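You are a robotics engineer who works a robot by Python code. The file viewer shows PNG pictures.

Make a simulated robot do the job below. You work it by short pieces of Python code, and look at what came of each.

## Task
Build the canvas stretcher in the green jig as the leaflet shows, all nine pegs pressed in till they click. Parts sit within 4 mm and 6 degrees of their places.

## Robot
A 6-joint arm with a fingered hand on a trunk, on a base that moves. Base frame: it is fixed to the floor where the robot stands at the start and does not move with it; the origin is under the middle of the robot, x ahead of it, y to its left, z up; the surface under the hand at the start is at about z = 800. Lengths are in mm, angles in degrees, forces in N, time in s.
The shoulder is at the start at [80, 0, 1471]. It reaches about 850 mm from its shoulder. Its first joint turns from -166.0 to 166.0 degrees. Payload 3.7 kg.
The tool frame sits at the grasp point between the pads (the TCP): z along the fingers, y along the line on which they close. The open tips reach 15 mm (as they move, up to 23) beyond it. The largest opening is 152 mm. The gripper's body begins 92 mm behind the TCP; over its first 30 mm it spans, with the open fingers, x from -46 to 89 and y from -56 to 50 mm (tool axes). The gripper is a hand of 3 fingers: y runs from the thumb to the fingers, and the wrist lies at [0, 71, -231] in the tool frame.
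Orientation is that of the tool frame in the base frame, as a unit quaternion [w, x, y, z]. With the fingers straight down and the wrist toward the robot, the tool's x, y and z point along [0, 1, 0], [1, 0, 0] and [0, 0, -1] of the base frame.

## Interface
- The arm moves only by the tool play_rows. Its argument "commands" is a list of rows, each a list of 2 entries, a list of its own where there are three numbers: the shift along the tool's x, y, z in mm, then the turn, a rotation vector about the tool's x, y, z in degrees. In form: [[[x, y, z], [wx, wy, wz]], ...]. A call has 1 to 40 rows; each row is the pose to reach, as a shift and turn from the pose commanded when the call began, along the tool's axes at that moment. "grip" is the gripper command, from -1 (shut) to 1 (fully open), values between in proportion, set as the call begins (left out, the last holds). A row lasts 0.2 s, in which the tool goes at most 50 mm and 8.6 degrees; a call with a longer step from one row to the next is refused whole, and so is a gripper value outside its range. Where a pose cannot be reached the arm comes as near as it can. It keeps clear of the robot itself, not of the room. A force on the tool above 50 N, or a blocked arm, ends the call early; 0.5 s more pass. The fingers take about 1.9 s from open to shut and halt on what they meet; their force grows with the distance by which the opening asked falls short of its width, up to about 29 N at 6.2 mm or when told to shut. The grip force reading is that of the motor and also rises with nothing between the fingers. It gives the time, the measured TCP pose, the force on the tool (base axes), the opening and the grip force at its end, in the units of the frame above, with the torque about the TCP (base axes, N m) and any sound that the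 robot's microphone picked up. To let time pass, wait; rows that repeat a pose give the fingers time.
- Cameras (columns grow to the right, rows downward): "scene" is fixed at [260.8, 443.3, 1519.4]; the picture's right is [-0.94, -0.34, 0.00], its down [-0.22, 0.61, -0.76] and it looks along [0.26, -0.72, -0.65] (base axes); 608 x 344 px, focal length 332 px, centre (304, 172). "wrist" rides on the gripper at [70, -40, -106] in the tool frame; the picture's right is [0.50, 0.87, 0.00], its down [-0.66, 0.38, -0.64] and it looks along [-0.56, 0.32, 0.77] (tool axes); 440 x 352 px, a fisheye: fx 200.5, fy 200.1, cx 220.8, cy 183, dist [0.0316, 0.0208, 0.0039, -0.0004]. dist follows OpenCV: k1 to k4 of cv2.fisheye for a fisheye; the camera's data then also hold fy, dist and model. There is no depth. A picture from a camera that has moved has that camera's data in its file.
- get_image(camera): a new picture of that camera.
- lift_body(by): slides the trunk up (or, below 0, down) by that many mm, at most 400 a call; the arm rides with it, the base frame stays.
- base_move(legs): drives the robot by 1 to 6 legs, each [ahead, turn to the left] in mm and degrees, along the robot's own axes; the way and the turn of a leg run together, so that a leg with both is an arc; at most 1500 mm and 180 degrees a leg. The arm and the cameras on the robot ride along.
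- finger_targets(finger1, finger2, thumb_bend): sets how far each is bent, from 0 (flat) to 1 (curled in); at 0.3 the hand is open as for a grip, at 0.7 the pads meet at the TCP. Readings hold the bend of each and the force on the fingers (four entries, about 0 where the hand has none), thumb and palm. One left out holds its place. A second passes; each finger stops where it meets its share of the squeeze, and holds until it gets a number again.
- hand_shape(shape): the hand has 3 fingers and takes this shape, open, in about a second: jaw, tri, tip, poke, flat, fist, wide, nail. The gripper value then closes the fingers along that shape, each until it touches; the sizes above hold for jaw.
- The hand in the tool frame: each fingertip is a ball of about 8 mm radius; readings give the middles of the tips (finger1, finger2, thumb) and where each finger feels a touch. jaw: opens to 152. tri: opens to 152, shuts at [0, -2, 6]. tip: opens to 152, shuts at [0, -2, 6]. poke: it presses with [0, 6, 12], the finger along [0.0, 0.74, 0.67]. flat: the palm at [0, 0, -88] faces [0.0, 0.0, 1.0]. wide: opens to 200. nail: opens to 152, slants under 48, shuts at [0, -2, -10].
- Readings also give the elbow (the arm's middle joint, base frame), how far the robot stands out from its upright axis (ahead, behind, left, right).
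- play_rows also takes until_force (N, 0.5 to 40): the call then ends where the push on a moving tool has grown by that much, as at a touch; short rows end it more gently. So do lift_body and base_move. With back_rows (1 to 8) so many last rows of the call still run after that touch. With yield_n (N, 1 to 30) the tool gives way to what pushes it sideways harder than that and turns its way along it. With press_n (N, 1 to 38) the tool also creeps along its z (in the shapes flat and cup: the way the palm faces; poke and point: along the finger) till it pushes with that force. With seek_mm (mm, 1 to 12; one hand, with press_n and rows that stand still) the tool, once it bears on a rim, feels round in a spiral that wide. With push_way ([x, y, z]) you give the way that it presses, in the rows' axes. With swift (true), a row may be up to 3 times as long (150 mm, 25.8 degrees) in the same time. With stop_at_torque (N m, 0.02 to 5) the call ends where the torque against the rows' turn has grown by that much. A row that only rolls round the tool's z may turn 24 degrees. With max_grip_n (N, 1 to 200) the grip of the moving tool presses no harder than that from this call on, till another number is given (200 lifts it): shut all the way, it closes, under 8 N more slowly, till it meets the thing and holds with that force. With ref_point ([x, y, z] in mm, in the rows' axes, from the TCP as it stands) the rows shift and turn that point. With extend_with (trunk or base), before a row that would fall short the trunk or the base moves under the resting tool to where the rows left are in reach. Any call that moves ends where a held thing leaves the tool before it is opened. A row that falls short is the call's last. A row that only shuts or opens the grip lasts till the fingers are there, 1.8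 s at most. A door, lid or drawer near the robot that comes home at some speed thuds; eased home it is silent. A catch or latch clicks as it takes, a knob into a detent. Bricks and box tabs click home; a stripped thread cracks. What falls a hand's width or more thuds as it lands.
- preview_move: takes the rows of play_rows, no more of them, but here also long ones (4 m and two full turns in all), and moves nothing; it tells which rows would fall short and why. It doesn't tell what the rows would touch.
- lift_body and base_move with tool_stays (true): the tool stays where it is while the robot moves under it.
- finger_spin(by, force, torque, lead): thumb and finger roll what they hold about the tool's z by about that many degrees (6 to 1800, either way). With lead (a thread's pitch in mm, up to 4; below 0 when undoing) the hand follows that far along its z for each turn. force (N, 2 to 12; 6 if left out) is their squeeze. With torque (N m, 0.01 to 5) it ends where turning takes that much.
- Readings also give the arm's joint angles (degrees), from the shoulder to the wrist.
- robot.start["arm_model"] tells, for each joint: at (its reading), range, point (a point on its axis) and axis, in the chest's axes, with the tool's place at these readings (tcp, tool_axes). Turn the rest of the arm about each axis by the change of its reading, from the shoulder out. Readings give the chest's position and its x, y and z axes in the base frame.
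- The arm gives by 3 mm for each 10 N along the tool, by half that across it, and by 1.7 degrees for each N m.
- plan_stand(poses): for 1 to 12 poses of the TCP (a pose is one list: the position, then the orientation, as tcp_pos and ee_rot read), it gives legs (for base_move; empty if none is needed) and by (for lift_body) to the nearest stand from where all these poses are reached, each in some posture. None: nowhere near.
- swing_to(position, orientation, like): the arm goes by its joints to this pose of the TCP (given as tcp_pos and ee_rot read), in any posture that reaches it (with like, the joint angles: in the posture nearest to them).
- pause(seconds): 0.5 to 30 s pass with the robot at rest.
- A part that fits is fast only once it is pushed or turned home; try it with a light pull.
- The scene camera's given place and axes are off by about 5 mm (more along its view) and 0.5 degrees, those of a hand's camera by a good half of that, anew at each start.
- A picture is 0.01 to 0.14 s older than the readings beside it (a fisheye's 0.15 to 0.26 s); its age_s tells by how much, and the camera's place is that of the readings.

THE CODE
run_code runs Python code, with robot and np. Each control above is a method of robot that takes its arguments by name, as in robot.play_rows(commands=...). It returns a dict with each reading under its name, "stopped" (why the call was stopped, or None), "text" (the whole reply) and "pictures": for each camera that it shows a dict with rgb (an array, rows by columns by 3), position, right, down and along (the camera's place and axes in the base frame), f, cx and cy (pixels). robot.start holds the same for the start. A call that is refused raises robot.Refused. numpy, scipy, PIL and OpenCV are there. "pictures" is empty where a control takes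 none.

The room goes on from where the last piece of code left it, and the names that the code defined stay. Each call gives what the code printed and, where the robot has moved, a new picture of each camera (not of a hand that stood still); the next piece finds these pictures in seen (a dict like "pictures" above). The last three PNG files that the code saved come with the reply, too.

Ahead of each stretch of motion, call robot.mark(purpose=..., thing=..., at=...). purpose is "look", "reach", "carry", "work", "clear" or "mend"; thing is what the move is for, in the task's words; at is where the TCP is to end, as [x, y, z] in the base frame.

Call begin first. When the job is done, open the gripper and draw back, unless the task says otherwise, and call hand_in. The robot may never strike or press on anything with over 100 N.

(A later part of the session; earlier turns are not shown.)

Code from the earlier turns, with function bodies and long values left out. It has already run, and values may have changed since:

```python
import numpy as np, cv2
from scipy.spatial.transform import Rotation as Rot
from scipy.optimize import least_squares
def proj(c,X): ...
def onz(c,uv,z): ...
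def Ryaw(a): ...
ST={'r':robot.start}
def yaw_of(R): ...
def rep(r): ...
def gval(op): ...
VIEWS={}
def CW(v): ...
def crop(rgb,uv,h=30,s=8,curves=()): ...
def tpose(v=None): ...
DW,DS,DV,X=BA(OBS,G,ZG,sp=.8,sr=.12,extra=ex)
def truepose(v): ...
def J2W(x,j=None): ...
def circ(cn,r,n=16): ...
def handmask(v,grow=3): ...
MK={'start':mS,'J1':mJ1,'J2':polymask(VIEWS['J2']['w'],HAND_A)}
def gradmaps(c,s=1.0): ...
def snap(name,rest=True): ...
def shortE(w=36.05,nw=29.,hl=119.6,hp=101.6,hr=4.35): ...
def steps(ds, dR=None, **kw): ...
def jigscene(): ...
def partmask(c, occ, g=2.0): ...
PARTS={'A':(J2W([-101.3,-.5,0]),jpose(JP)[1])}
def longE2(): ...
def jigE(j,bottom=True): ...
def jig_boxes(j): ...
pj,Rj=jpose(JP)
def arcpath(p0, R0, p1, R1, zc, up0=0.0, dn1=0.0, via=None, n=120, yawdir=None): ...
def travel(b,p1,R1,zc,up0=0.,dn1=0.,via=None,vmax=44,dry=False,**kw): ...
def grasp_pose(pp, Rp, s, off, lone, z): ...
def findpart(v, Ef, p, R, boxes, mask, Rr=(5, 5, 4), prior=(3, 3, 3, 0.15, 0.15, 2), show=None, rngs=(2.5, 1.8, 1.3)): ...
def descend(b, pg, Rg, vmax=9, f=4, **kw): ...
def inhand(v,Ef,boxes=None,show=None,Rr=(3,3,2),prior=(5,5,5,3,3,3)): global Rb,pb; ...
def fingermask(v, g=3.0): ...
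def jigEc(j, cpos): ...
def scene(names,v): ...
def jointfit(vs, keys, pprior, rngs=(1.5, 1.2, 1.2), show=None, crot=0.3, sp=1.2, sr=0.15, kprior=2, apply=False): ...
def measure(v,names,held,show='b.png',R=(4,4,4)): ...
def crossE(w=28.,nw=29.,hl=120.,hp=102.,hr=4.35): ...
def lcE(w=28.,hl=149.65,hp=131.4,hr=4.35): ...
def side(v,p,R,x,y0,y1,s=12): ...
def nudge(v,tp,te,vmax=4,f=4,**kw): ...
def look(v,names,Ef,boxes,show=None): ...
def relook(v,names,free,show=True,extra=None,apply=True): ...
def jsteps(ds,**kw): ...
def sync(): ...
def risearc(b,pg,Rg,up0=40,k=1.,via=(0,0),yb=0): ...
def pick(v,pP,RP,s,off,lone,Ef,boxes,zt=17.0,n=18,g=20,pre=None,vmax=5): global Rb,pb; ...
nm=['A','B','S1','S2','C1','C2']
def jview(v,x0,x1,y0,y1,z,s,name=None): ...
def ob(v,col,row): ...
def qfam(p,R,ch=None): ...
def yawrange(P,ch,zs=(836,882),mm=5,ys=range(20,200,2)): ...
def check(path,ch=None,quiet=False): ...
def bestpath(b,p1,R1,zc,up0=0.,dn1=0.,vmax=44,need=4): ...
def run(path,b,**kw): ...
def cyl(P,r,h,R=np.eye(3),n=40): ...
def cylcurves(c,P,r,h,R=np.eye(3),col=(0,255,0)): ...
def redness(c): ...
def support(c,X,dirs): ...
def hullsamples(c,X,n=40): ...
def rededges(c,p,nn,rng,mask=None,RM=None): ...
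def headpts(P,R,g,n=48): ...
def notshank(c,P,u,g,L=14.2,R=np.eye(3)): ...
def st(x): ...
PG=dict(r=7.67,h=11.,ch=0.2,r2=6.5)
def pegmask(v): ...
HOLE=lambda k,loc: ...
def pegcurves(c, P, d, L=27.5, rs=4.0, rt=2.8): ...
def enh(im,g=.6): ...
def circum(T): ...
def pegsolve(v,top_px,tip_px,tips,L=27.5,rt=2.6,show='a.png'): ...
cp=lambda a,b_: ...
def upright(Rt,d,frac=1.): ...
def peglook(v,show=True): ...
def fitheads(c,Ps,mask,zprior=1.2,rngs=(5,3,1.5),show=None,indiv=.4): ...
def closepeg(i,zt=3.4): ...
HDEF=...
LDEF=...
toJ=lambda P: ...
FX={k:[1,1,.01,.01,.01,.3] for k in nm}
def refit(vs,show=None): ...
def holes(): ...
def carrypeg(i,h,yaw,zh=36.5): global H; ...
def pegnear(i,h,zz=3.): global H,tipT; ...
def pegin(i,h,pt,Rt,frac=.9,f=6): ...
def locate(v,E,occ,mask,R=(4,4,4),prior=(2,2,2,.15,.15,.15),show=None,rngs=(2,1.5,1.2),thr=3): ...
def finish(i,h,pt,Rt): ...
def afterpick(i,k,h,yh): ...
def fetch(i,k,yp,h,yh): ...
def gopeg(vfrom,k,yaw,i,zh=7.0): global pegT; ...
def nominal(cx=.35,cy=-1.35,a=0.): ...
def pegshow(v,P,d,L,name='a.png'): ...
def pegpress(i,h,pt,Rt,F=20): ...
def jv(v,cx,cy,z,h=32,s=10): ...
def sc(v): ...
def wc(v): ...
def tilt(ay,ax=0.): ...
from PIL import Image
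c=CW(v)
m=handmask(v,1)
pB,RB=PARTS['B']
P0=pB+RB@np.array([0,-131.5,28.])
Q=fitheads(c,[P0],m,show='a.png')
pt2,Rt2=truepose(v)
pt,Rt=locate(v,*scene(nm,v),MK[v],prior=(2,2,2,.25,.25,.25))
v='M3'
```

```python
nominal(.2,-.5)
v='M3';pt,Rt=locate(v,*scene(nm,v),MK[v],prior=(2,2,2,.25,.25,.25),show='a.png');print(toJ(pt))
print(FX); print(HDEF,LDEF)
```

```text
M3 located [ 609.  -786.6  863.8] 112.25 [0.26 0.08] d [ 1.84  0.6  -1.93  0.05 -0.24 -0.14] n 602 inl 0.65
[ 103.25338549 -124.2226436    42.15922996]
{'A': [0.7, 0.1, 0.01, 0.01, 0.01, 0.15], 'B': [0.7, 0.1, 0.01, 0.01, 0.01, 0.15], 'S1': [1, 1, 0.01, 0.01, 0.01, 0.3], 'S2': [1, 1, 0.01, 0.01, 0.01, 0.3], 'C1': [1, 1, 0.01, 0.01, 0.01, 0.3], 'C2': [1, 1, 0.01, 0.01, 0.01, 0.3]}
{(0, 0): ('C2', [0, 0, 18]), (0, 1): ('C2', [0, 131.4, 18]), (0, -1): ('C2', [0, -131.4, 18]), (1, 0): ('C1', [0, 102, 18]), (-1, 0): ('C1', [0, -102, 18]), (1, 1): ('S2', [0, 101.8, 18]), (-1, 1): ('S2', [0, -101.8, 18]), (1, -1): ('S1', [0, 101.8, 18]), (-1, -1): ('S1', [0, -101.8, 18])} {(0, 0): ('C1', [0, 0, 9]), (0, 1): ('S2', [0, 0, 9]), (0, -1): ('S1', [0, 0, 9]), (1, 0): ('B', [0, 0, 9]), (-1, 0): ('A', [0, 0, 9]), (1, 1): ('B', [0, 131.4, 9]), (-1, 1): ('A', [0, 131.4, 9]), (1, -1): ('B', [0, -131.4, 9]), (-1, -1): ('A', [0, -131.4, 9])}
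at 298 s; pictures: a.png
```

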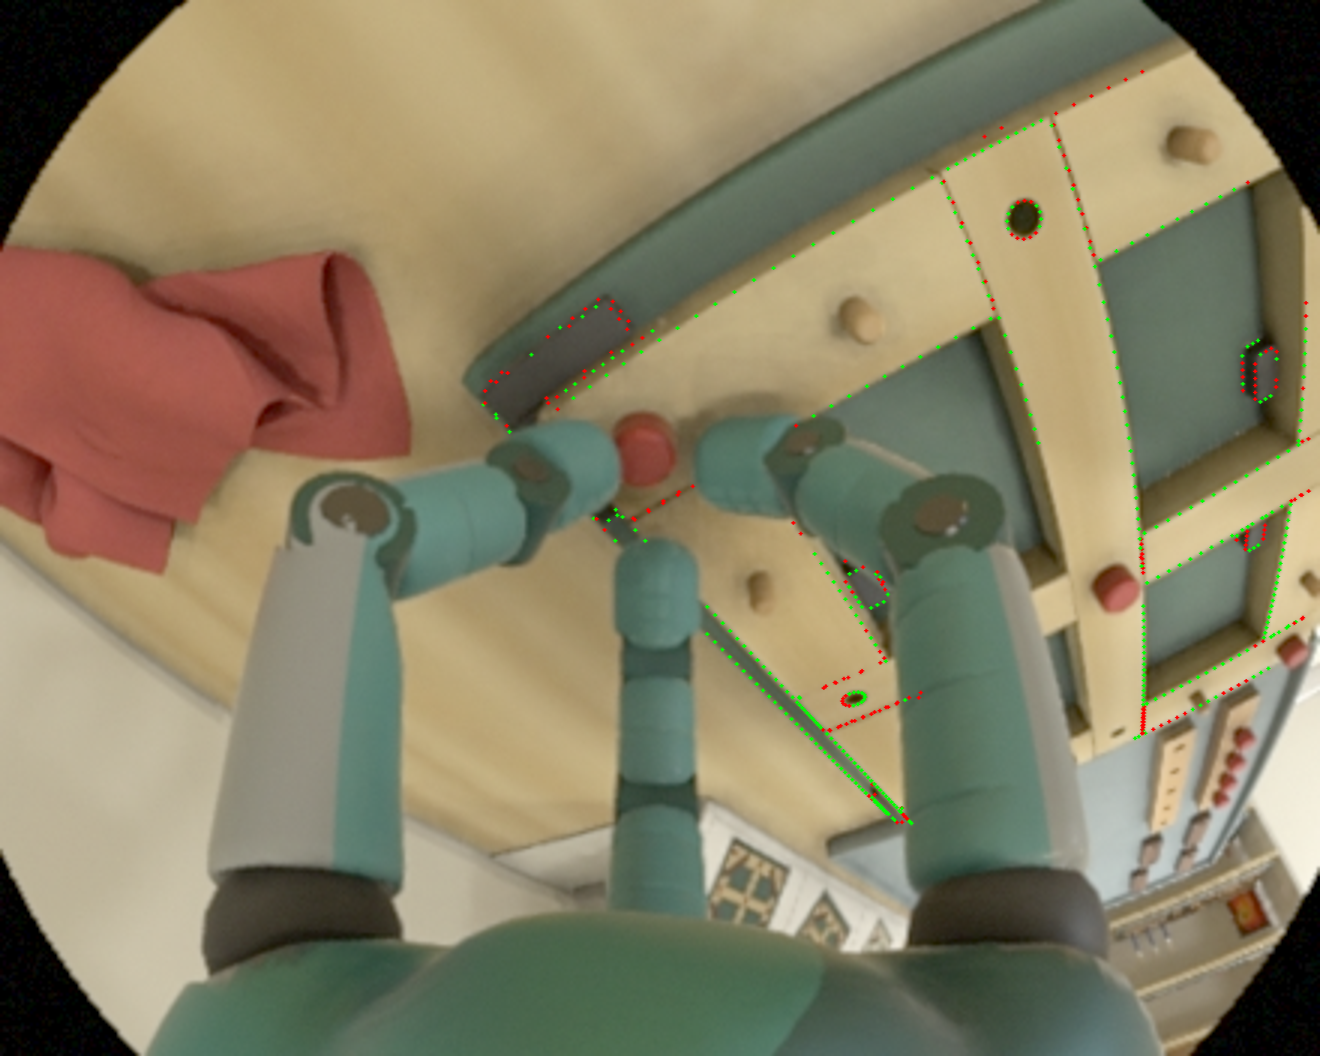

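```python
F2={k:[1,1,.01,.01,.01,.3] for k in nm}
nominal(.2,.6)
pt,Rt=locate(v,*scene(nm,v),MK[v],prior=(2,2,2,.25,.25,.25))
jointfit({v:nm},[],F2,show=v,rngs=(2,1.5,1.2),sp=2.5,sr=.25,apply=True);holes()
for vv in ['P5c','P5e','P5f','P5g','P5h','P5i','P5k','P5l','P5m']:
    r_=VIEWS[vv]['r'];print(vv,np.round(toJ(truepose(vv)[0]),1),round(yaw_of(truepose(vv)[1]),1),r_['opening'],r_.get('mean force'),r_['joint angles'])
for yaw in (100,105,110,115,120,130):
    print(yaw,check([(J2W([-102,-131.5,55]),Ryaw(yaw)),(J2W([-102,-131.5,40]),Ryaw(yaw))],quiet=True))
```

```text
M3 located [ 609.4 -785.5  863.4] 112.27 [0.1  0.06] d [ 1.95  1.42 -0.89  0.16 -0.14 -0.08] n 599 inl 0.63
cost 157.9 {} common rot [ 0.16 -0.04  0.04]
  M3 [ 1.19  1.27 -0.4   0.27 -0.07  0.07]
  A [-100.68    1.36   -0.  ] [ 0.03 -0.   -0.  ]
  B [102.48   0.11   0.  ] [-0.09  0.   -0.  ]
  S1 [   0.77 -131.19   -0.  ] [-90.36  -0.    -0.  ]
  S2 [ -0.03 131.16   0.  ] [-89.87   0.     0.  ]
  C1 [ 0.07 -0.18 -0.  ] [-90.54  -0.     0.  ]
  C2 [ 1.29  0.04 -0.  ] [-0.19  0.   -0.  ]
(0, 0) [1.3 0. ] lower-upper [-1.2 -0.2] done
(0, 1) [  1.7 131.4] lower-upper [-1.7 -0.3] 
(0, -1) [   0.9 -131.4] lower-upper [-0.1  0.2] 
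(1, 0) [102.1  -1.2] lower-upper [0.4 1.3] 
(-1, 0) [-101.9    0.8] lower-upper [1.2 0.6] 
(1, 1) [101.8 131.4] lower-upper [0.9 0.1] done
(-1, 1) [-101.8  130.9] lower-upper [1.1 1.8] done
(1, -1) [ 102.6 -131.8] lower-upper [-0.3  0.5] done
(-1, -1) [-101.  -130.5] lower-upper [0.4 0.5] 
P5c [-101.7 -134.8   56.5] 99.7 13.0 [0.51, -0.24, 0.28] [35.8, 23.7, 0.0, 99.1, -15.5, -85.5, -159.4]
P5e [-102.9 -134.3   37.9] 99.6 12.1 [0.18, 0.4, 2.5] [35.8, 22.2, 0.0, 96.9, -15.6, -81.8, -158.3]
P5f [ -99.2 -136.    50.9] 99.5 0.1 [-0.47, 0.21, 3.66] [35.5, 23.0, 0.0, 98.6, -15.7, -83.2, -158.5]
P5g [-101.4 -132.9   52.6] 99.7 29.8 [-0.28, 0.14, 0.17] [35.6, 22.5, 0.0, 99.9, -15.6, -84.2, -158.8]
P5h [-101.6 -132.2   37.8] 99.8 29.8 [0.19, -0.06, -0.14] [35.5, 22.3, 0.0, 97.1, -15.8, -82.5, -158.3]
Traceback (most recent call last):
  File "code170", line 6, in <module>
    r_=VIEWS[vv]['r'];print(vv,np.round(toJ(truepose(vv)[0]),1),round(yaw_of(truepose(vv)[1]),1),r_['opening'],r_.get('mean force'),r_['joint angles'])
                                            ~~~~~~~~^^^^
  File "code19", line 18, in truepose
    return campose(corr(VIEWS[v]['w'],DV[v]))
                                      ~~^^^
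KeyError: 'P5i'
at 298 s; pictures: a.png
```

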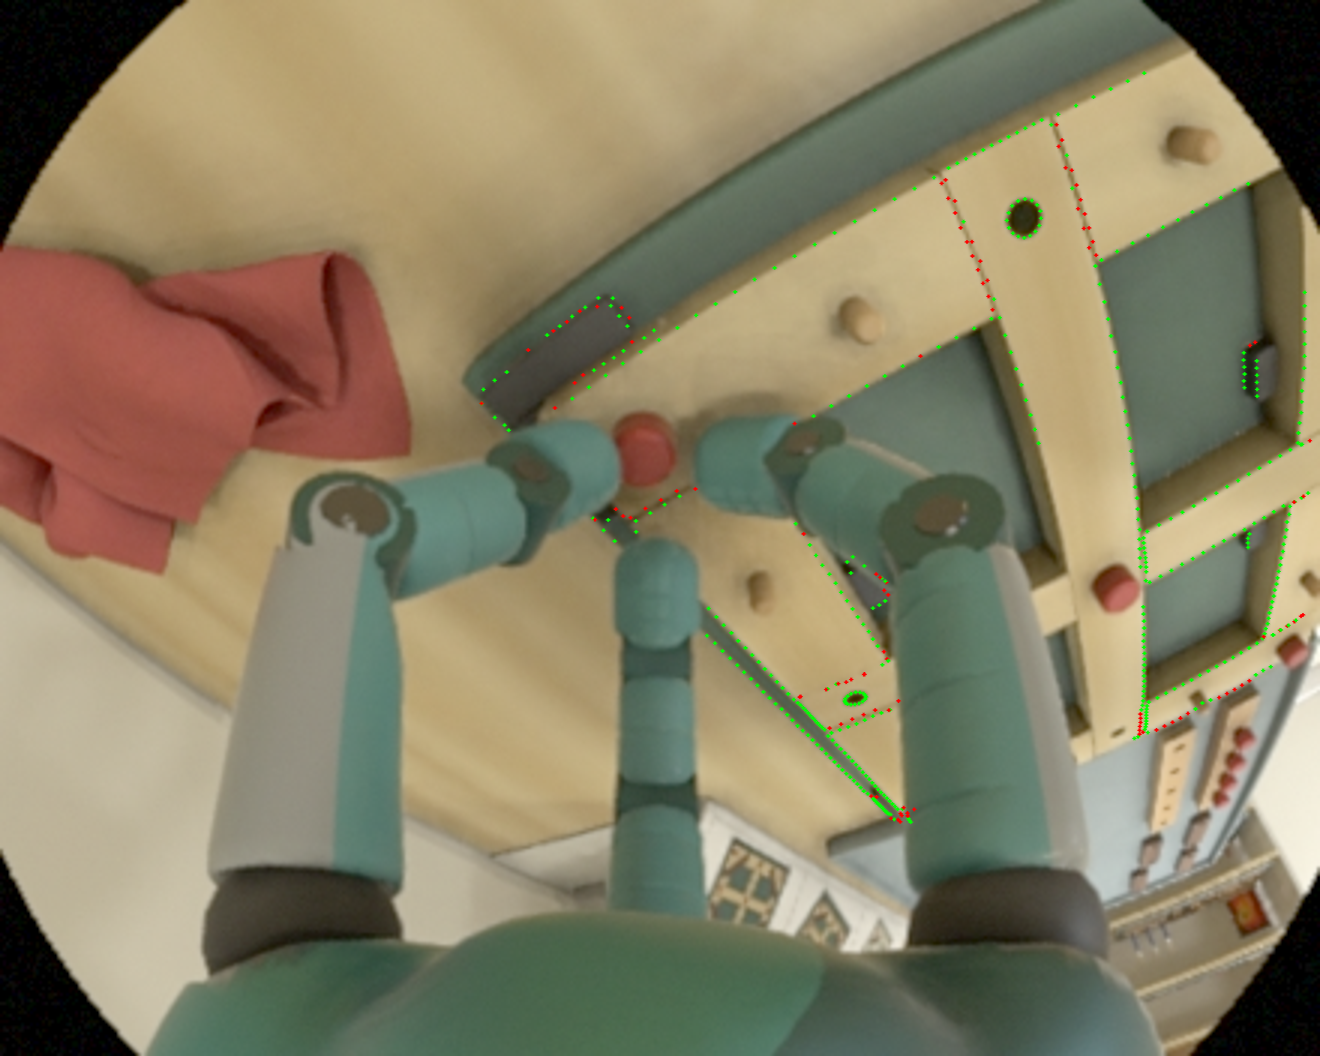

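```python
nominal(.5,.3)
b=truepose('M3');p1=J2W([-101.5,-130.3,56]);R1=Ryaw(102)
path=bestpath(b,p1,R1,821.6+66,up0=8,dn1=3)
robot.mark(purpose='mend',thing='fifth red peg, not yet clicked',at=[float(x) for x in J2W([-101.5,-130.3,43.4])])
r=run(path,b,grip=gval(27))
v='M4';snap(v);rep(ST['r']);DV[v]=np.zeros(6);MK[v]=fingermask(v)&pegmask(v);pt,Rt=locate(v,*scene(nm,v),MK[v],prior=(2,2,2,.25,.25,.25));print(toJ(pt))
jointfit({v:nm},[],F2,show=v,rngs=(2,1.5,1.2),sp=2.5,sr=.25,apply=True);holes();print(toJ(truepose(v)[0]))
Image.fromarray(cv2.resize(enh(VIEWS[v]['w']['rgb'][100:200,160:280],.8),None,fx=9,fy=9,interpolation=cv2.INTER_CUBIC)).save('b.png')
```

```text
rows 8 margin 10.9 reach 572.3 bulge 0
t=299.9 stop=None p=[ 403.6 -782.9  874.3] yaw=102.06 zax=[-0.01  0.11] F=[-0.1, 0.8, -0.3] M=[0.04, -0.02, -0.02] open=26.7 gf=0.1 ff=[0.0, 0.0, 0.0, 0.0, 0.0, 0.0] tips=[[18.8, 9.9, 6.8], [-19.1, 11.1, 5.7], [0.1, -22.1, 5.8]] q=[35.7, 22.7, 0.0, 100.5, -14.3, -85.7, -161.1] ch=[84.2, -356.7, 1293.0]
   >> joints allow a turn about the tool's z of: [70.0, -10.0]
t=300.4 stop=None p=[ 403.9 -782.8  874.5] yaw=102.06 zax=[-0.01  0.11] F=[-0.5, 0.3, 0.4] M=[-0.01, 0.01, -0.01] open=26.7 gf=0.1 ff=[0.1, 0.1, 0.0, 0.0, 0.0, 0.0] tips=[[18.8, 9.9, 6.8], [-19.1, 11.1, 5.7], [0.1, -22.1, 5.8]] q=[35.6, 22.7, 0.0, 100.4, -14.4, -85.7, -161.1] ch=[84.1, -356.6, 1293.0]
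   >> mean force: [0.0, 0.29, -0.32]
M4 located [ 402.9 -781.9  876.6] 102.06 [-0.03  0.1 ] d [ 1.46  0.85 -1.43  0.03 -0.07 -0.12] n 576 inl 0.63
[-102.85022973 -128.4953017    55.00321574]
cost 195.5 {} common rot [ 0.09 -0.06  0.01]
  M4 [ 1.69  1.42 -1.77  0.15 -0.11  0.01]
  A [-101.39    0.97   -0.  ] [-0. -0. -0.]
  B [102.21  -2.95  -0.  ] [ 0.06 -0.   -0.  ]
  S1 [   0.03 -131.29    0.  ] [-90.34   0.     0.  ]
  S2 [  2.86 131.61   0.  ] [-90.08  -0.     0.  ]
  C1 [ 0.21  0.49 -0.  ] [-90.66  -0.    -0.  ]
  C2 [ 0.68 -0.13  0.  ] [-0.02  0.   -0.  ]
(0, 0) [ 0.7 -0.1] lower-upper [-0.5  0.6] done
(0, 1) [  0.7 131.3] lower-upper [2.1 0.3] 
(0, -1) [   0.6 -131.5] lower-upper [-0.6  0.2] 
(1, 0) [102.2  -0.7] lower-upper [ 0.  -2.3] 
(-1, 0) [-101.8    1.7] lower-upper [ 0.4 -0.7] 
(1, 1) [104.7 131.5] lower-upper [-2.6 -3. ] done
(-1, 1) [-98.9 131.7] lower-upper [-2.4  0.6] done
(1, -1) [ 101.8 -131.9] lower-upper [ 0.5 -2.5] done
(-1, -1) [-101.8 -130.7] lower-upper [0.4 0.3] 
[-102.9713979  -128.38551899   55.46277258]
at 300 s; pictures: scene, wrist, a.png, b.png
```

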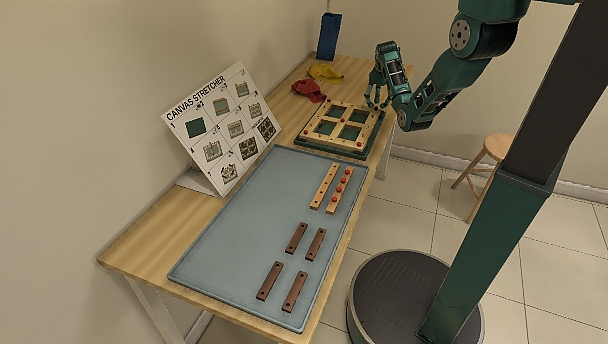

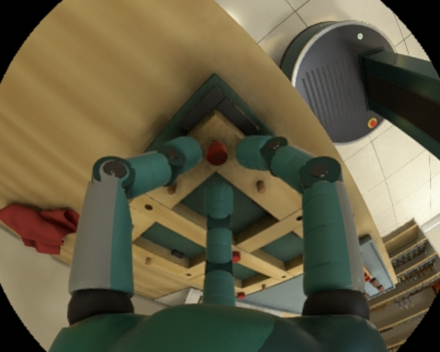

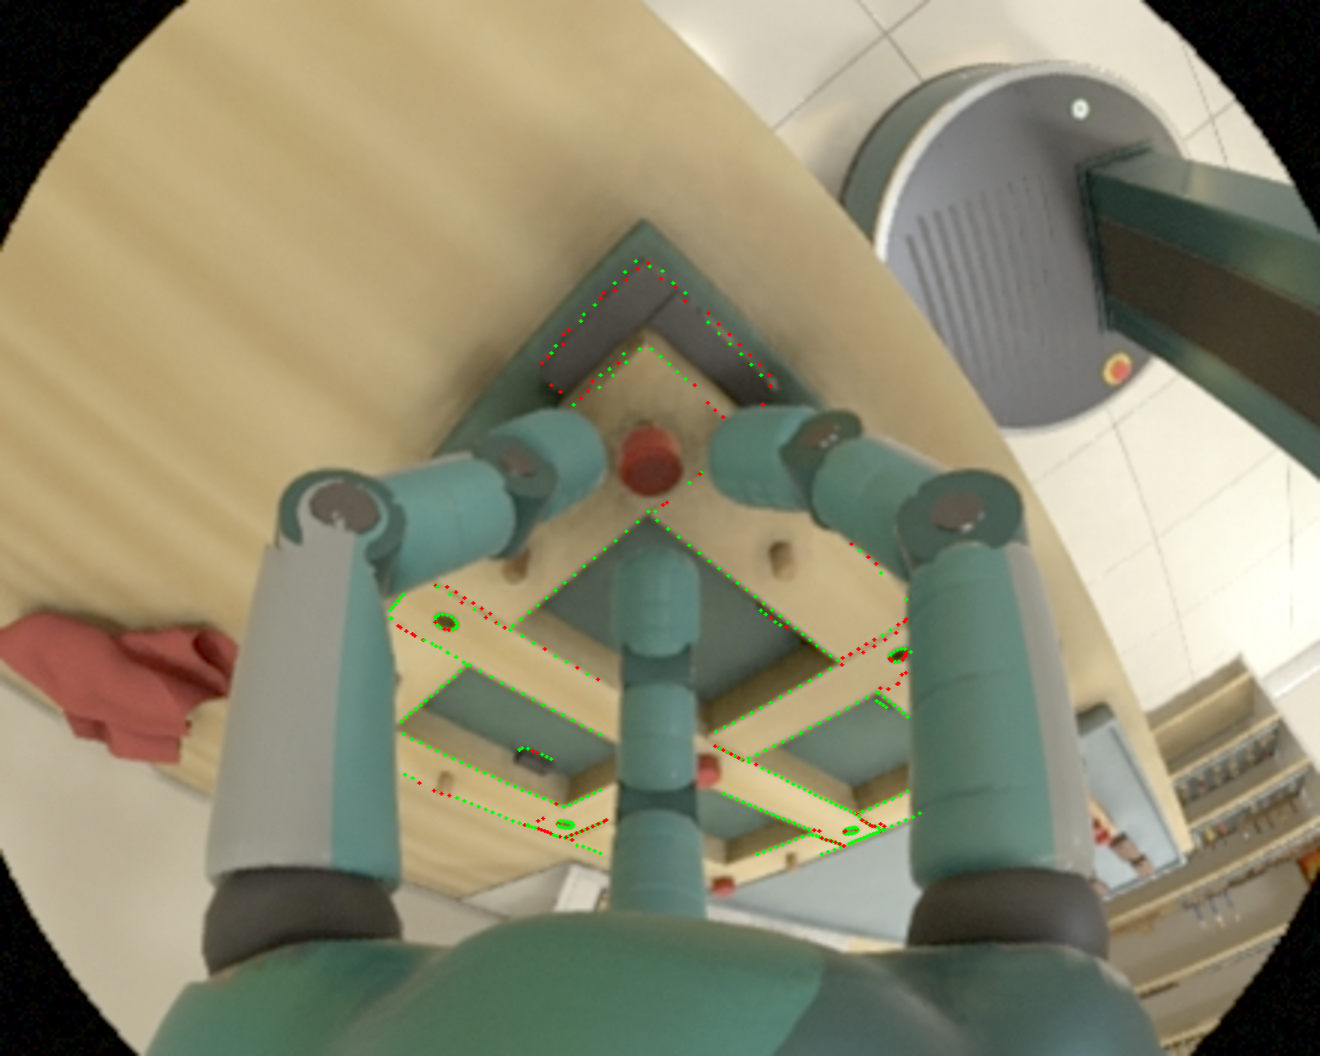

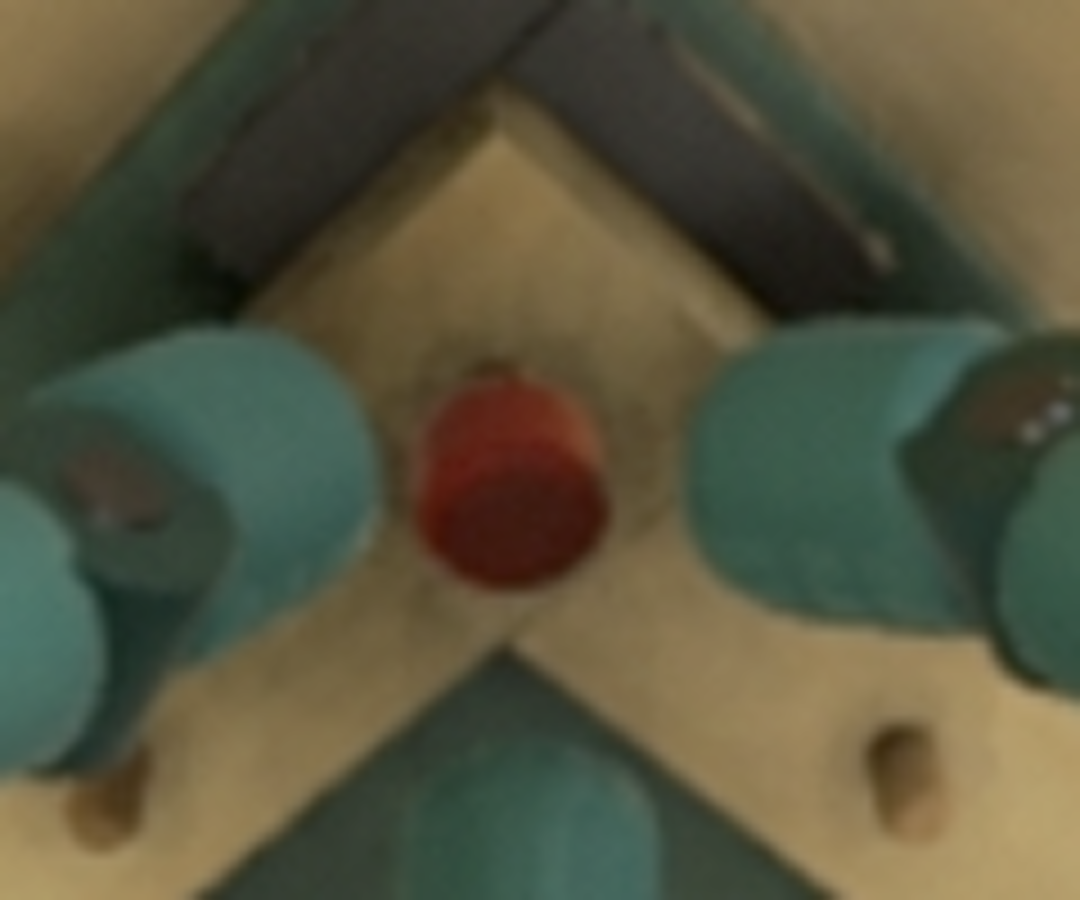

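```python
v='M4';c=CW(v);m=handmask(v,1);RM=redness(c)
print(PG)
def fitpeg(v,Hh,z0=35.3,tophint=None):
    c=CW(v);m=handmask(v,1);RM=redness(c)
    def st(x):
        d=np.r_[x[1:3],1.];d/=np.linalg.norm(d);base=Hh+[x[3],x[4],-4.5];P=base+d*(x[0]-13.5)/d[2]
        R=Rot.from_rotvec(np.cross([0,0,1.],d)).as_matrix();return P,R,d
    x=np.array([z0,0,0,0,0.])
    for rng in (4,2.5,1.5):
        P,R,d=st(x);p,nn=hullsamples(c,headpts(P,R,PG));u,ok=rededges(c,p,nn,rng,m,RM);u,nn=u[ok],nn[ok]
        def f(x):
            P,R,d=st(x);r=[(support(c,headpts(P,R,PG),nn)-(u*nn).sum(1))/.6,[(x[0]-z0)/1.5],x[1:3]/.15,x[3:]/.5]
            if tophint is not None: r.append((proj(c,P)-tophint)/.3)
            return np.concatenate(r)
        s=least_squares(f,x,loss='soft_l1');x=s.x
    P,R,d=st(x);print('top',np.round(toJ(P),2),'tilt',np.round(np.degrees((Rj.T@d)[:2]),1),'base off',np.round(x[3:],2),'cost',round(s.cost,1))
    p,_=hullsamples(c,headpts(P,R,PG));t=proj(c,P+(R@np.c_[6.5*np.cos(np.linspace(0,6.3,40)),6.5*np.sin(np.linspace(0,6.3,40)),np.zeros(40)].T).T)
    hh=proj(c,circ(Hh,4.35,32)[:,:3])
    Image.fromarray(np.hstack([crop(enh(c['rgb'],.7),proj(c,P),22,14),crop(enh(c['rgb'],.7),proj(c,P),22,14,[(np.vstack([p,p[:1]]),(0,255,0)),(t,(0,255,255)),(np.vstack([hh,hh[:1]]),(255,0,255))])])).save('a.png')
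    return P,d
Hh=HOLE(*HDEF[(-1,-1)]);P,d=fitpeg(v,Hh);print(toJ(Hh),toJ(truepose(v)[0]))
```

```text
{'r': 7.67, 'h': 11.0, 'ch': 0.2, 'r2': 6.5}
top [ -99.4  -127.1    30.81] tilt [ 7.1 10.8] base off [0.18 0.21] cost 12.2
[-101.76768336 -130.68914508   17.99998906] [-102.9713979  -128.38551899   55.46277258]
at 300 s; pictures: a.png
```

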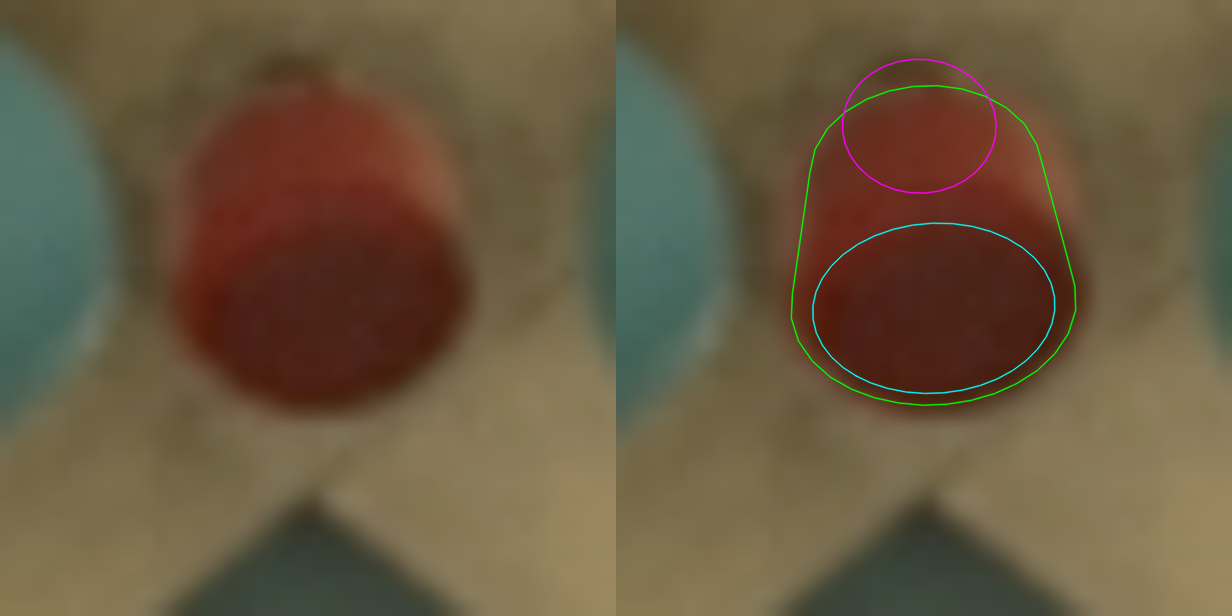

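```python
u0=proj(c,P);u=u0+np.array([326-308,313-308])/14
for z in (33,34,35.3,36.5,38): print(z,np.round(toJ(onz(c,u,821.6+z)),2))
# scene: red centroid of pegs
s=VIEWS['M3']['s'];rgb=s['rgb'].astype(float);red=np.clip((rgb[...,0]-1.6*rgb[...,1])/(rgb.sum(2)+30)-.02,0,None)
def cen(X,r=4):
    u=proj(s,X);x0,y0=int(round(u[0])),int(round(u[1]));w=red[y0-r:y0+r+1,x0-r:x0+r+1];yy,xx=np.mgrid[y0-r:y0+r+1,x0-r:x0+r+1]
    return np.array([(w*xx).sum(),(w*yy).sum()])/w.sum()-u
for h in [(0,0),(1,1),(-1,1),(-1,-1)]:
    print(h,np.round(cen(J2W([102*h[0],131.5*h[1],23])),2))
print('per mm z',proj(s,J2W([-102,-131.5,24]))-proj(s,J2W([-102,-131.5,23])),'per mm y',proj(s,J2W([-102,-130.5,23]))-proj(s,J2W([-102,-131.5,23])),'x',proj(s,J2W([-101,-131.5,23]))-proj(s,J2W([-102,-131.5,23])))
```

```text
33 [-100.87 -127.17   32.99]
34 [-101.34 -127.61   33.99]
35.3 [-101.94 -128.19   35.29]
36.5 [-102.5  -128.73   36.49]
38 [-103.2  -129.39   37.99]
(0, 0) [1.66 1.83]
(1, 1) [1.88 2.07]
(-1, 1) [1.81 1.78]
(-1, -1) [1.68 0.48]
per mm z [ 0.03342564 -0.21801697] per mm y [-0.05724723  0.11300767] x [-0.24171466 -0.04667964]
at 300 s; pictures: none, as the robot has not moved
```

```python
robot.mark(purpose='work',thing='fifth red peg, press till it clicks',at=[float(x) for x in J2W([-101.7,-130.3,43.4])])
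r=jsteps([[1.0,-.5,0],[1.2,-.6,-1.5],[1.2,-.6,-3],[1.2,-.6,-4.5],[1.2,-.6,-6],[1.2,-.6,-7.5]],grip=-1,max_grip_n=200,until_force=4)
v='M5';snap(v);rep(ST['r']);DV[v]=np.zeros(6);MK[v]=fingermask(v)&pegmask(v);pt,Rt=locate(v,*scene(nm,v),MK[v],prior=(2,2,2,.25,.25,.25));print(toJ(pt),ST['r']['touch'])
Image.fromarray(cv2.resize(enh(VIEWS[v]['w']['rgb'][100:200,160:280],.8),None,fx=9,fy=9,interpolation=cv2.INTER_CUBIC)).save('b.png')
```

```text
t=302.0 stop=None p=[ 404.5 -785.7  870.2] yaw=102.06 zax=[0. 0.] F=[0.1, -1.2, 3.0] M=[-0.02, -0.06, 0.0] open=0.0 gf=4.9 ff=[0.0, 0.1, 0.1, 0.0, 0.0, 0.1] tips=[[7.8, 4.7, 5.9], [-7.7, 2.9, 6.7], [0.1, -5.9, 6.7]] q=[35.7, 22.8, 0.0, 99.2, -14.3, -84.5, -160.8] ch=[83.9, -356.3, 1293.1]
   >> joints allow a turn about the tool's z of: [70.0, -10.0]
   cam-derived [ 404.8 -784.9  870.7] 102.07 [-0.05  0.27]
t=302.5 stop=None p=[ 404.5 -786.   870.3] yaw=102.06 zax=[0. 0.] F=[0.1, -1.1, 2.8] M=[-0.02, -0.01, 0.0] open=0.0 gf=4.6 ff=[0.0, 0.0, 0.0, 0.0, 0.0, 0.0] tips=[[8.0, 3.4, 6.2], [-7.7, 2.9, 6.7], [-0.1, -5.0, 6.8]] q=[35.7, 22.8, 0.0, 99.2, -14.4, -84.4, -160.8] ch=[83.8, -356.4, 1293.0]
   >> mean force: [0.72, -1.06, 3.08]
M5 located [ 403.7 -785.1  873.3] 101.84 [-0.13 -0.14] d [ 1.43  1.76 -2.3   0.31 -0.29  0.06] n 417 inl 0.75
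Traceback (most recent call last):
  File "code174", line 3, in <module>
    v='M5';snap(v);rep(ST['r']);DV[v]=np.zeros(6);MK[v]=fingermask(v)&pegmask(v);pt,Rt=locate(v,*scene(nm,v),MK[v],prior=(2,2,2,.25,.25,.25));print(toJ(pt),ST['r']['touch'])
                                                                                                                                                            ~~~~~~~^^^^^^^^^
KeyError: 'touch'
at 303 s; pictures: scene, wrist
```

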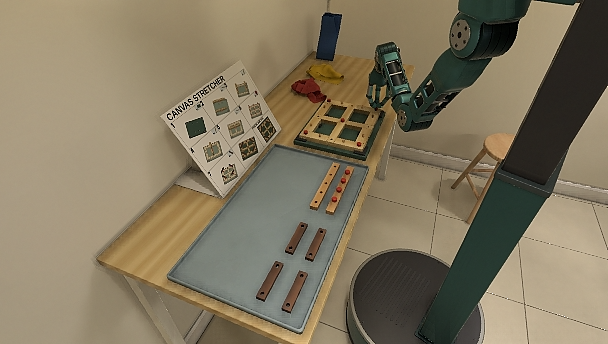

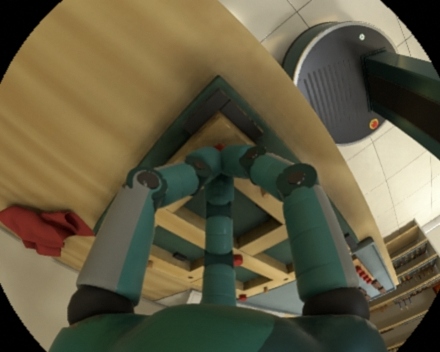

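```python
print(toJ(pt))
r=jsteps([[0,1.2,2.],[0,3.2,2.],[0,3.2,0],[0,3.2,-1.5],[0,3.2,-3]],until_force=6)
v='M6';snap(v);rep(ST['r']);DV[v]=np.zeros(6);MK[v]=fingermask(v)&pegmask(v);pt,Rt=locate(v,*scene(nm,v),MK[v],prior=(2,2,2,.25,.25,.25));print(toJ(pt),ST['r'].get('touch'))
Image.fromarray(np.hstack([cv2.resize(enh(VIEWS[v]['w']['rgb'][110:200,180:260],.8),None,fx=8,fy=8,interpolation=cv2.INTER_CUBIC) for v in ('M5','M6')])).save('b.png')
```

```text
[-101.98806566 -131.5694234    51.71183554]
t=304.2 stop=stopped in row 5: the force on the tool changed by as much as was asked; the commanded pose now lies on the row's line, as far along as the tool got p=[ 404.5 -783.4  870.3] yaw=101.93 zax=[ 0.15 -0.33] F=[-1.1, -2.4, 0.4] M=[-0.06, -0.05, 0.0] open=0.0 gf=5.3 ff=[0.0, 0.0, 0.0, 0.0, 0.1, 0.0] tips=[[8.0, 3.4, 6.2], [-6.8, 4.1, 6.8], [-0.8, -6.8, 6.6]] q=[35.5, 22.2, 0.0, 100.2, -14.6, -84.4, -160.7] ch=[84.0, -356.8, 1292.9]
   >> joints allow a turn about the tool's z of: [70.0, -10.0]
   >> stopped in row 5: the force on the tool changed by as much as was asked; the commanded pose now lies on the row's line, as far along as the tool got
   cam-derived [ 405.  -782.3  870.1] 102.05 [ 0.21 -0.38]
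t=304.8 stop=None p=[ 405.3 -783.6  870.9] yaw=102.06 zax=[0.11 0.01] F=[-0.6, -1.1, 1.4] M=[-0.06, 0.03, 0.01] open=0.0 gf=4.6 ff=[0.0, 0.1, 0.1, 0.0, 0.0, 0.1] tips=[[8.0, 3.4, 6.2], [-6.8, 4.1, 6.8], [-0.8, -6.8, 6.6]] q=[35.4, 22.5, 0.0, 100.0, -14.6, -84.9, -160.7] ch=[83.8, -357.0, 1293.0]
   >> mean force: [-0.01, -1.91, 1.63]
M6 located [ 404.  -781.9  873.7] 101.82 [-0.07 -0.24] d [ 2.61  0.79 -2.94  0.3  -0.22  0.17] n 415 inl 0.73
[-101.74608623 -128.44342731   52.05315526] None
at 305 s; pictures: scene, wrist, b.png
```

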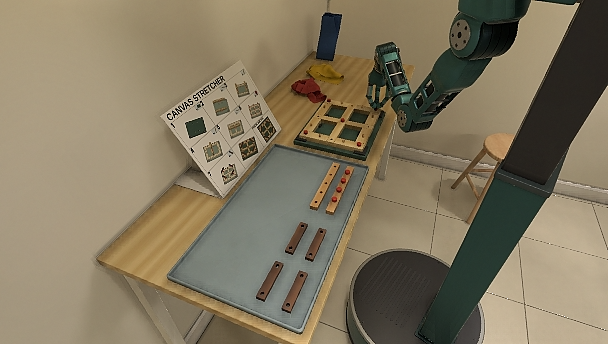

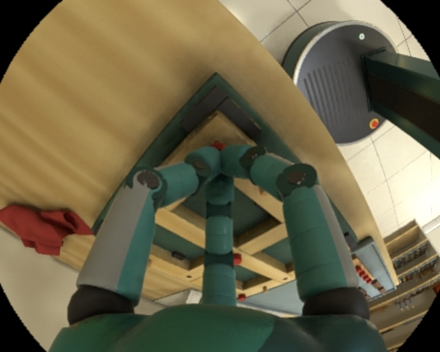

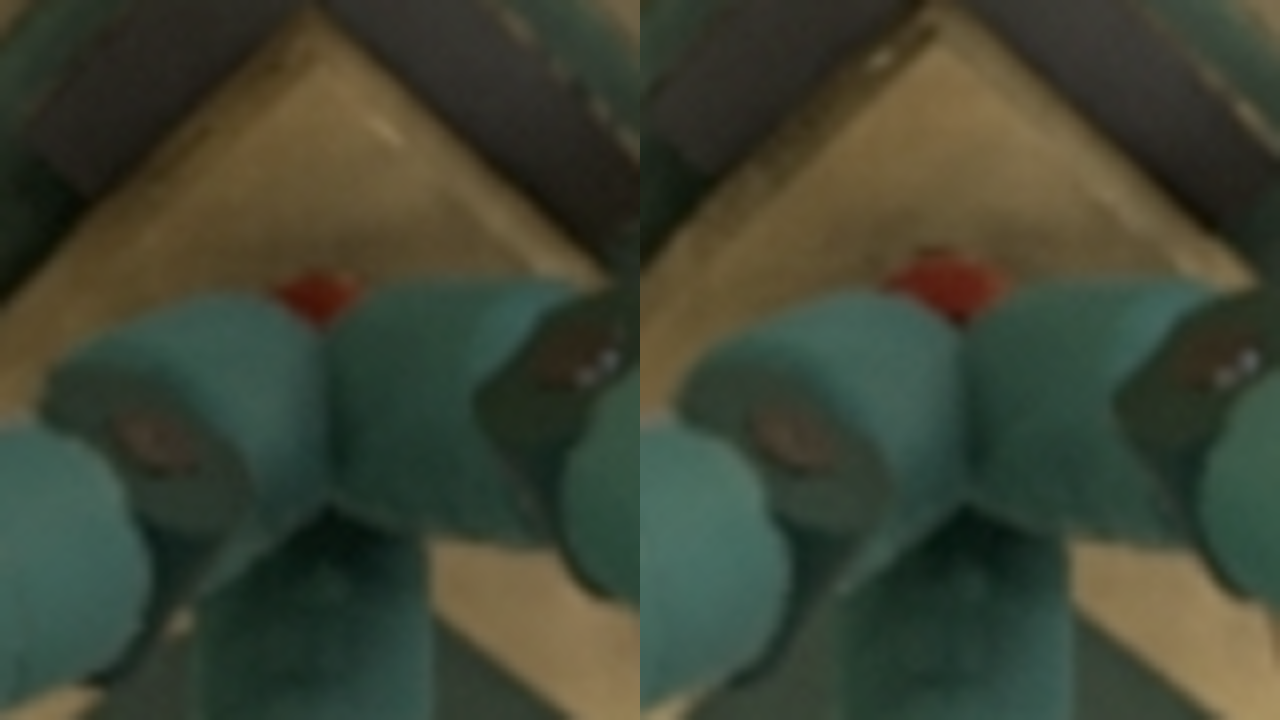

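```python
r=jsteps([[0,-1.5,-1],[0,-3,-1.4],[0,-4.5,-1.8],[0,-5,-3],[0,-4.5,-5],[0,-3.5,-7]],until_force=14)
v='M7';snap(v);rep(ST['r']);DV[v]=np.zeros(6);MK[v]=fingermask(v)&pegmask(v);pt,Rt=locate(v,*scene(nm,v),MK[v],prior=(2,2,2,.25,.25,.25));print(toJ(pt),ST['r'].get('touch'))
Image.fromarray(np.hstack([cv2.resize(enh(VIEWS[v]['w']['rgb'][110:200,180:260],.8),None,fx=8,fy=8,interpolation=cv2.INTER_CUBIC) for v in ('M6','M7')])).save('b.png')
```

```text
t=306.3 stop=None p=[ 404.7 -788.2  866.6] yaw=102.06 zax=[ 0.14 -0.22] F=[-1.0, -1.1, 9.7] M=[-0.05, -0.01, -0.01] open=0.0 gf=4.6 ff=[0.0, 0.0, 0.0, 0.0, 0.1, 0.1] tips=[[8.0, 3.4, 6.2], [-6.8, 4.1, 6.8], [-0.5, -5.0, 7.1]] q=[35.7, 22.7, 0.0, 98.7, -14.4, -83.6, -160.6] ch=[82.6, -356.2, 1293.4]
   >> joints allow a turn about the tool's z of: [70.0, -10.0]
   cam-derived [ 405.6 -785.   868.1] 102.05 [ 0.22 -0.1 ]
t=306.8 stop=None p=[ 404.8 -788.3  866.5] yaw=102.06 zax=[ 0.15 -0.33] F=[-2.0, -0.5, 10.0] M=[-0.07, 0.07, 0.02] open=0.0 gf=4.9 ff=[0.0, 0.0, 0.1, 0.0, 0.1, 0.0] tips=[[8.0, 3.4, 6.2], [-6.8, 4.1, 6.8], [-0.5, -5.0, 7.1]] q=[35.7, 22.6, 0.0, 98.7, -14.5, -83.6, -160.6] ch=[82.7, -356.3, 1293.3]
   >> mean force: [-1.24, -0.71, 10.3]
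M7 located [ 403.7 -785.7  871.2] 101.76 [-0.01 -0.47] d [ 1.42  1.51 -3.53  0.39 -0.26  0.16] n 408 inl 0.74
[-101.89787048 -132.20399879   49.60811902] None
at 307 s; pictures: scene, wrist, b.png
```

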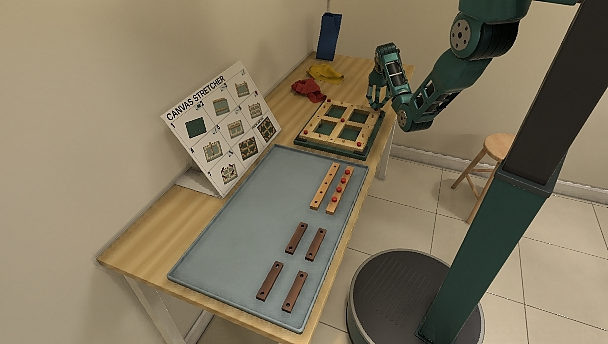

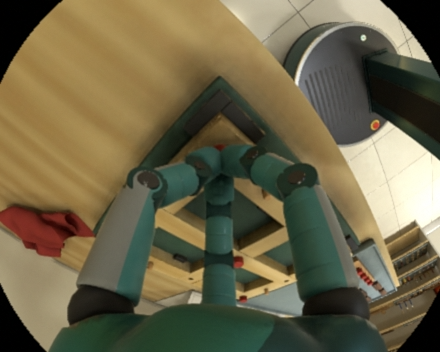

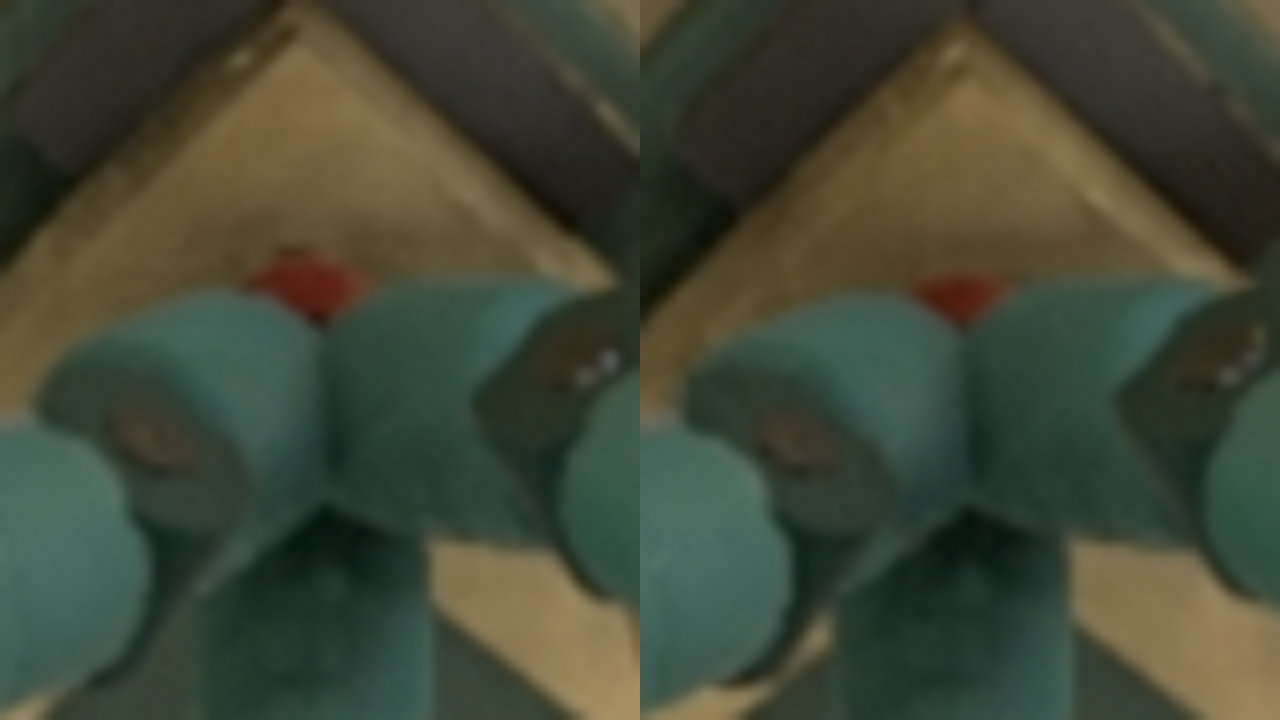

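```python
r=jsteps([[0,.6,-2],[0,1.2,-4],[0,1.6,-6],[0,1.6,-8],[0,1.6,-10],[0,1.6,-12],[0,1.6,-14],[0,1.6,-16]],until_force=17);print(r.get('heard'))
v='M8';snap(v);rep(ST['r']);DV[v]=np.zeros(6);MK[v]=fingermask(v)&pegmask(v);pt,Rt=locate(v,*scene(nm,v),MK[v],prior=(2,2,2,.25,.25,.25));print(toJ(pt),ST['r'].get('touch'))
Image.fromarray(np.hstack([cv2.resize(enh(VIEWS[v]['w']['rgb'][110:200,180:260],.8),None,fx=8,fy=8,interpolation=cv2.INTER_CUBIC) for v in ('M7','M8')])).save('b.png')
```

```text
t=309.1 stop=stopped in row 8: the force on the tool changed by as much as was asked; the commanded pose now lies on the row's line, as far along as the tool got p=[ 405.9 -787.9  863.4] yaw=101.93 zax=[ 0.45 -0.99] F=[-1.2, 0.7, 5.5] M=[0.05, 0.07, 0.0] open=0.0 gf=4.7 ff=[0.0, 0.0, 0.1, 0.1, 0.0, 0.0] tips=[[7.8, 4.9, 5.7], [-8.0, 3.8, 6.3], [-0.5, -5.0, 7.1]] q=[35.6, 22.1, 0.0, 98.3, -14.8, -82.1, -160.2] ch=[82.4, -355.9, 1293.1]
   >> joints allow a turn about the tool's z of: [80.0, -10.0]
   >> heard: snap
   >> stopped in row 8: the force on the tool changed by as much as was asked; the commanded pose now lies on the row's line, as far along as the tool got
   cam-derived [ 406.9 -786.3  864.4] 102.01 [ 0.43 -0.88]
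snap
t=309.6 stop=None p=[ 406.  -788.1  863.3] yaw=101.93 zax=[ 0.44 -0.88] F=[-2.7, 0.6, 5.8] M=[0.03, 0.07, -0.02] open=0.0 gf=4.6 ff=[0.0, 0.0, 0.0, 0.0, 0.0, 0.0] tips=[[7.8, 4.9, 5.7], [-8.0, 3.8, 6.3], [-0.5, -5.0, 7.1]] q=[35.6, 22.1, 0.0, 98.3, -14.7, -82.1, -160.2] ch=[82.8, -356.3, 1293.3]
   >> mean force: [-2.58, 1.79, 6.09]
M8 located [ 404.3 -786.5  867.2] 101.57 [ 0.01 -1.18] d [ 2.36  1.54 -3.42  0.53 -0.28  0.33] n 373 inl 0.69
[-101.3094045  -133.00746398   45.59912432] None
at 310 s; pictures: scene, wrist, b.png
```

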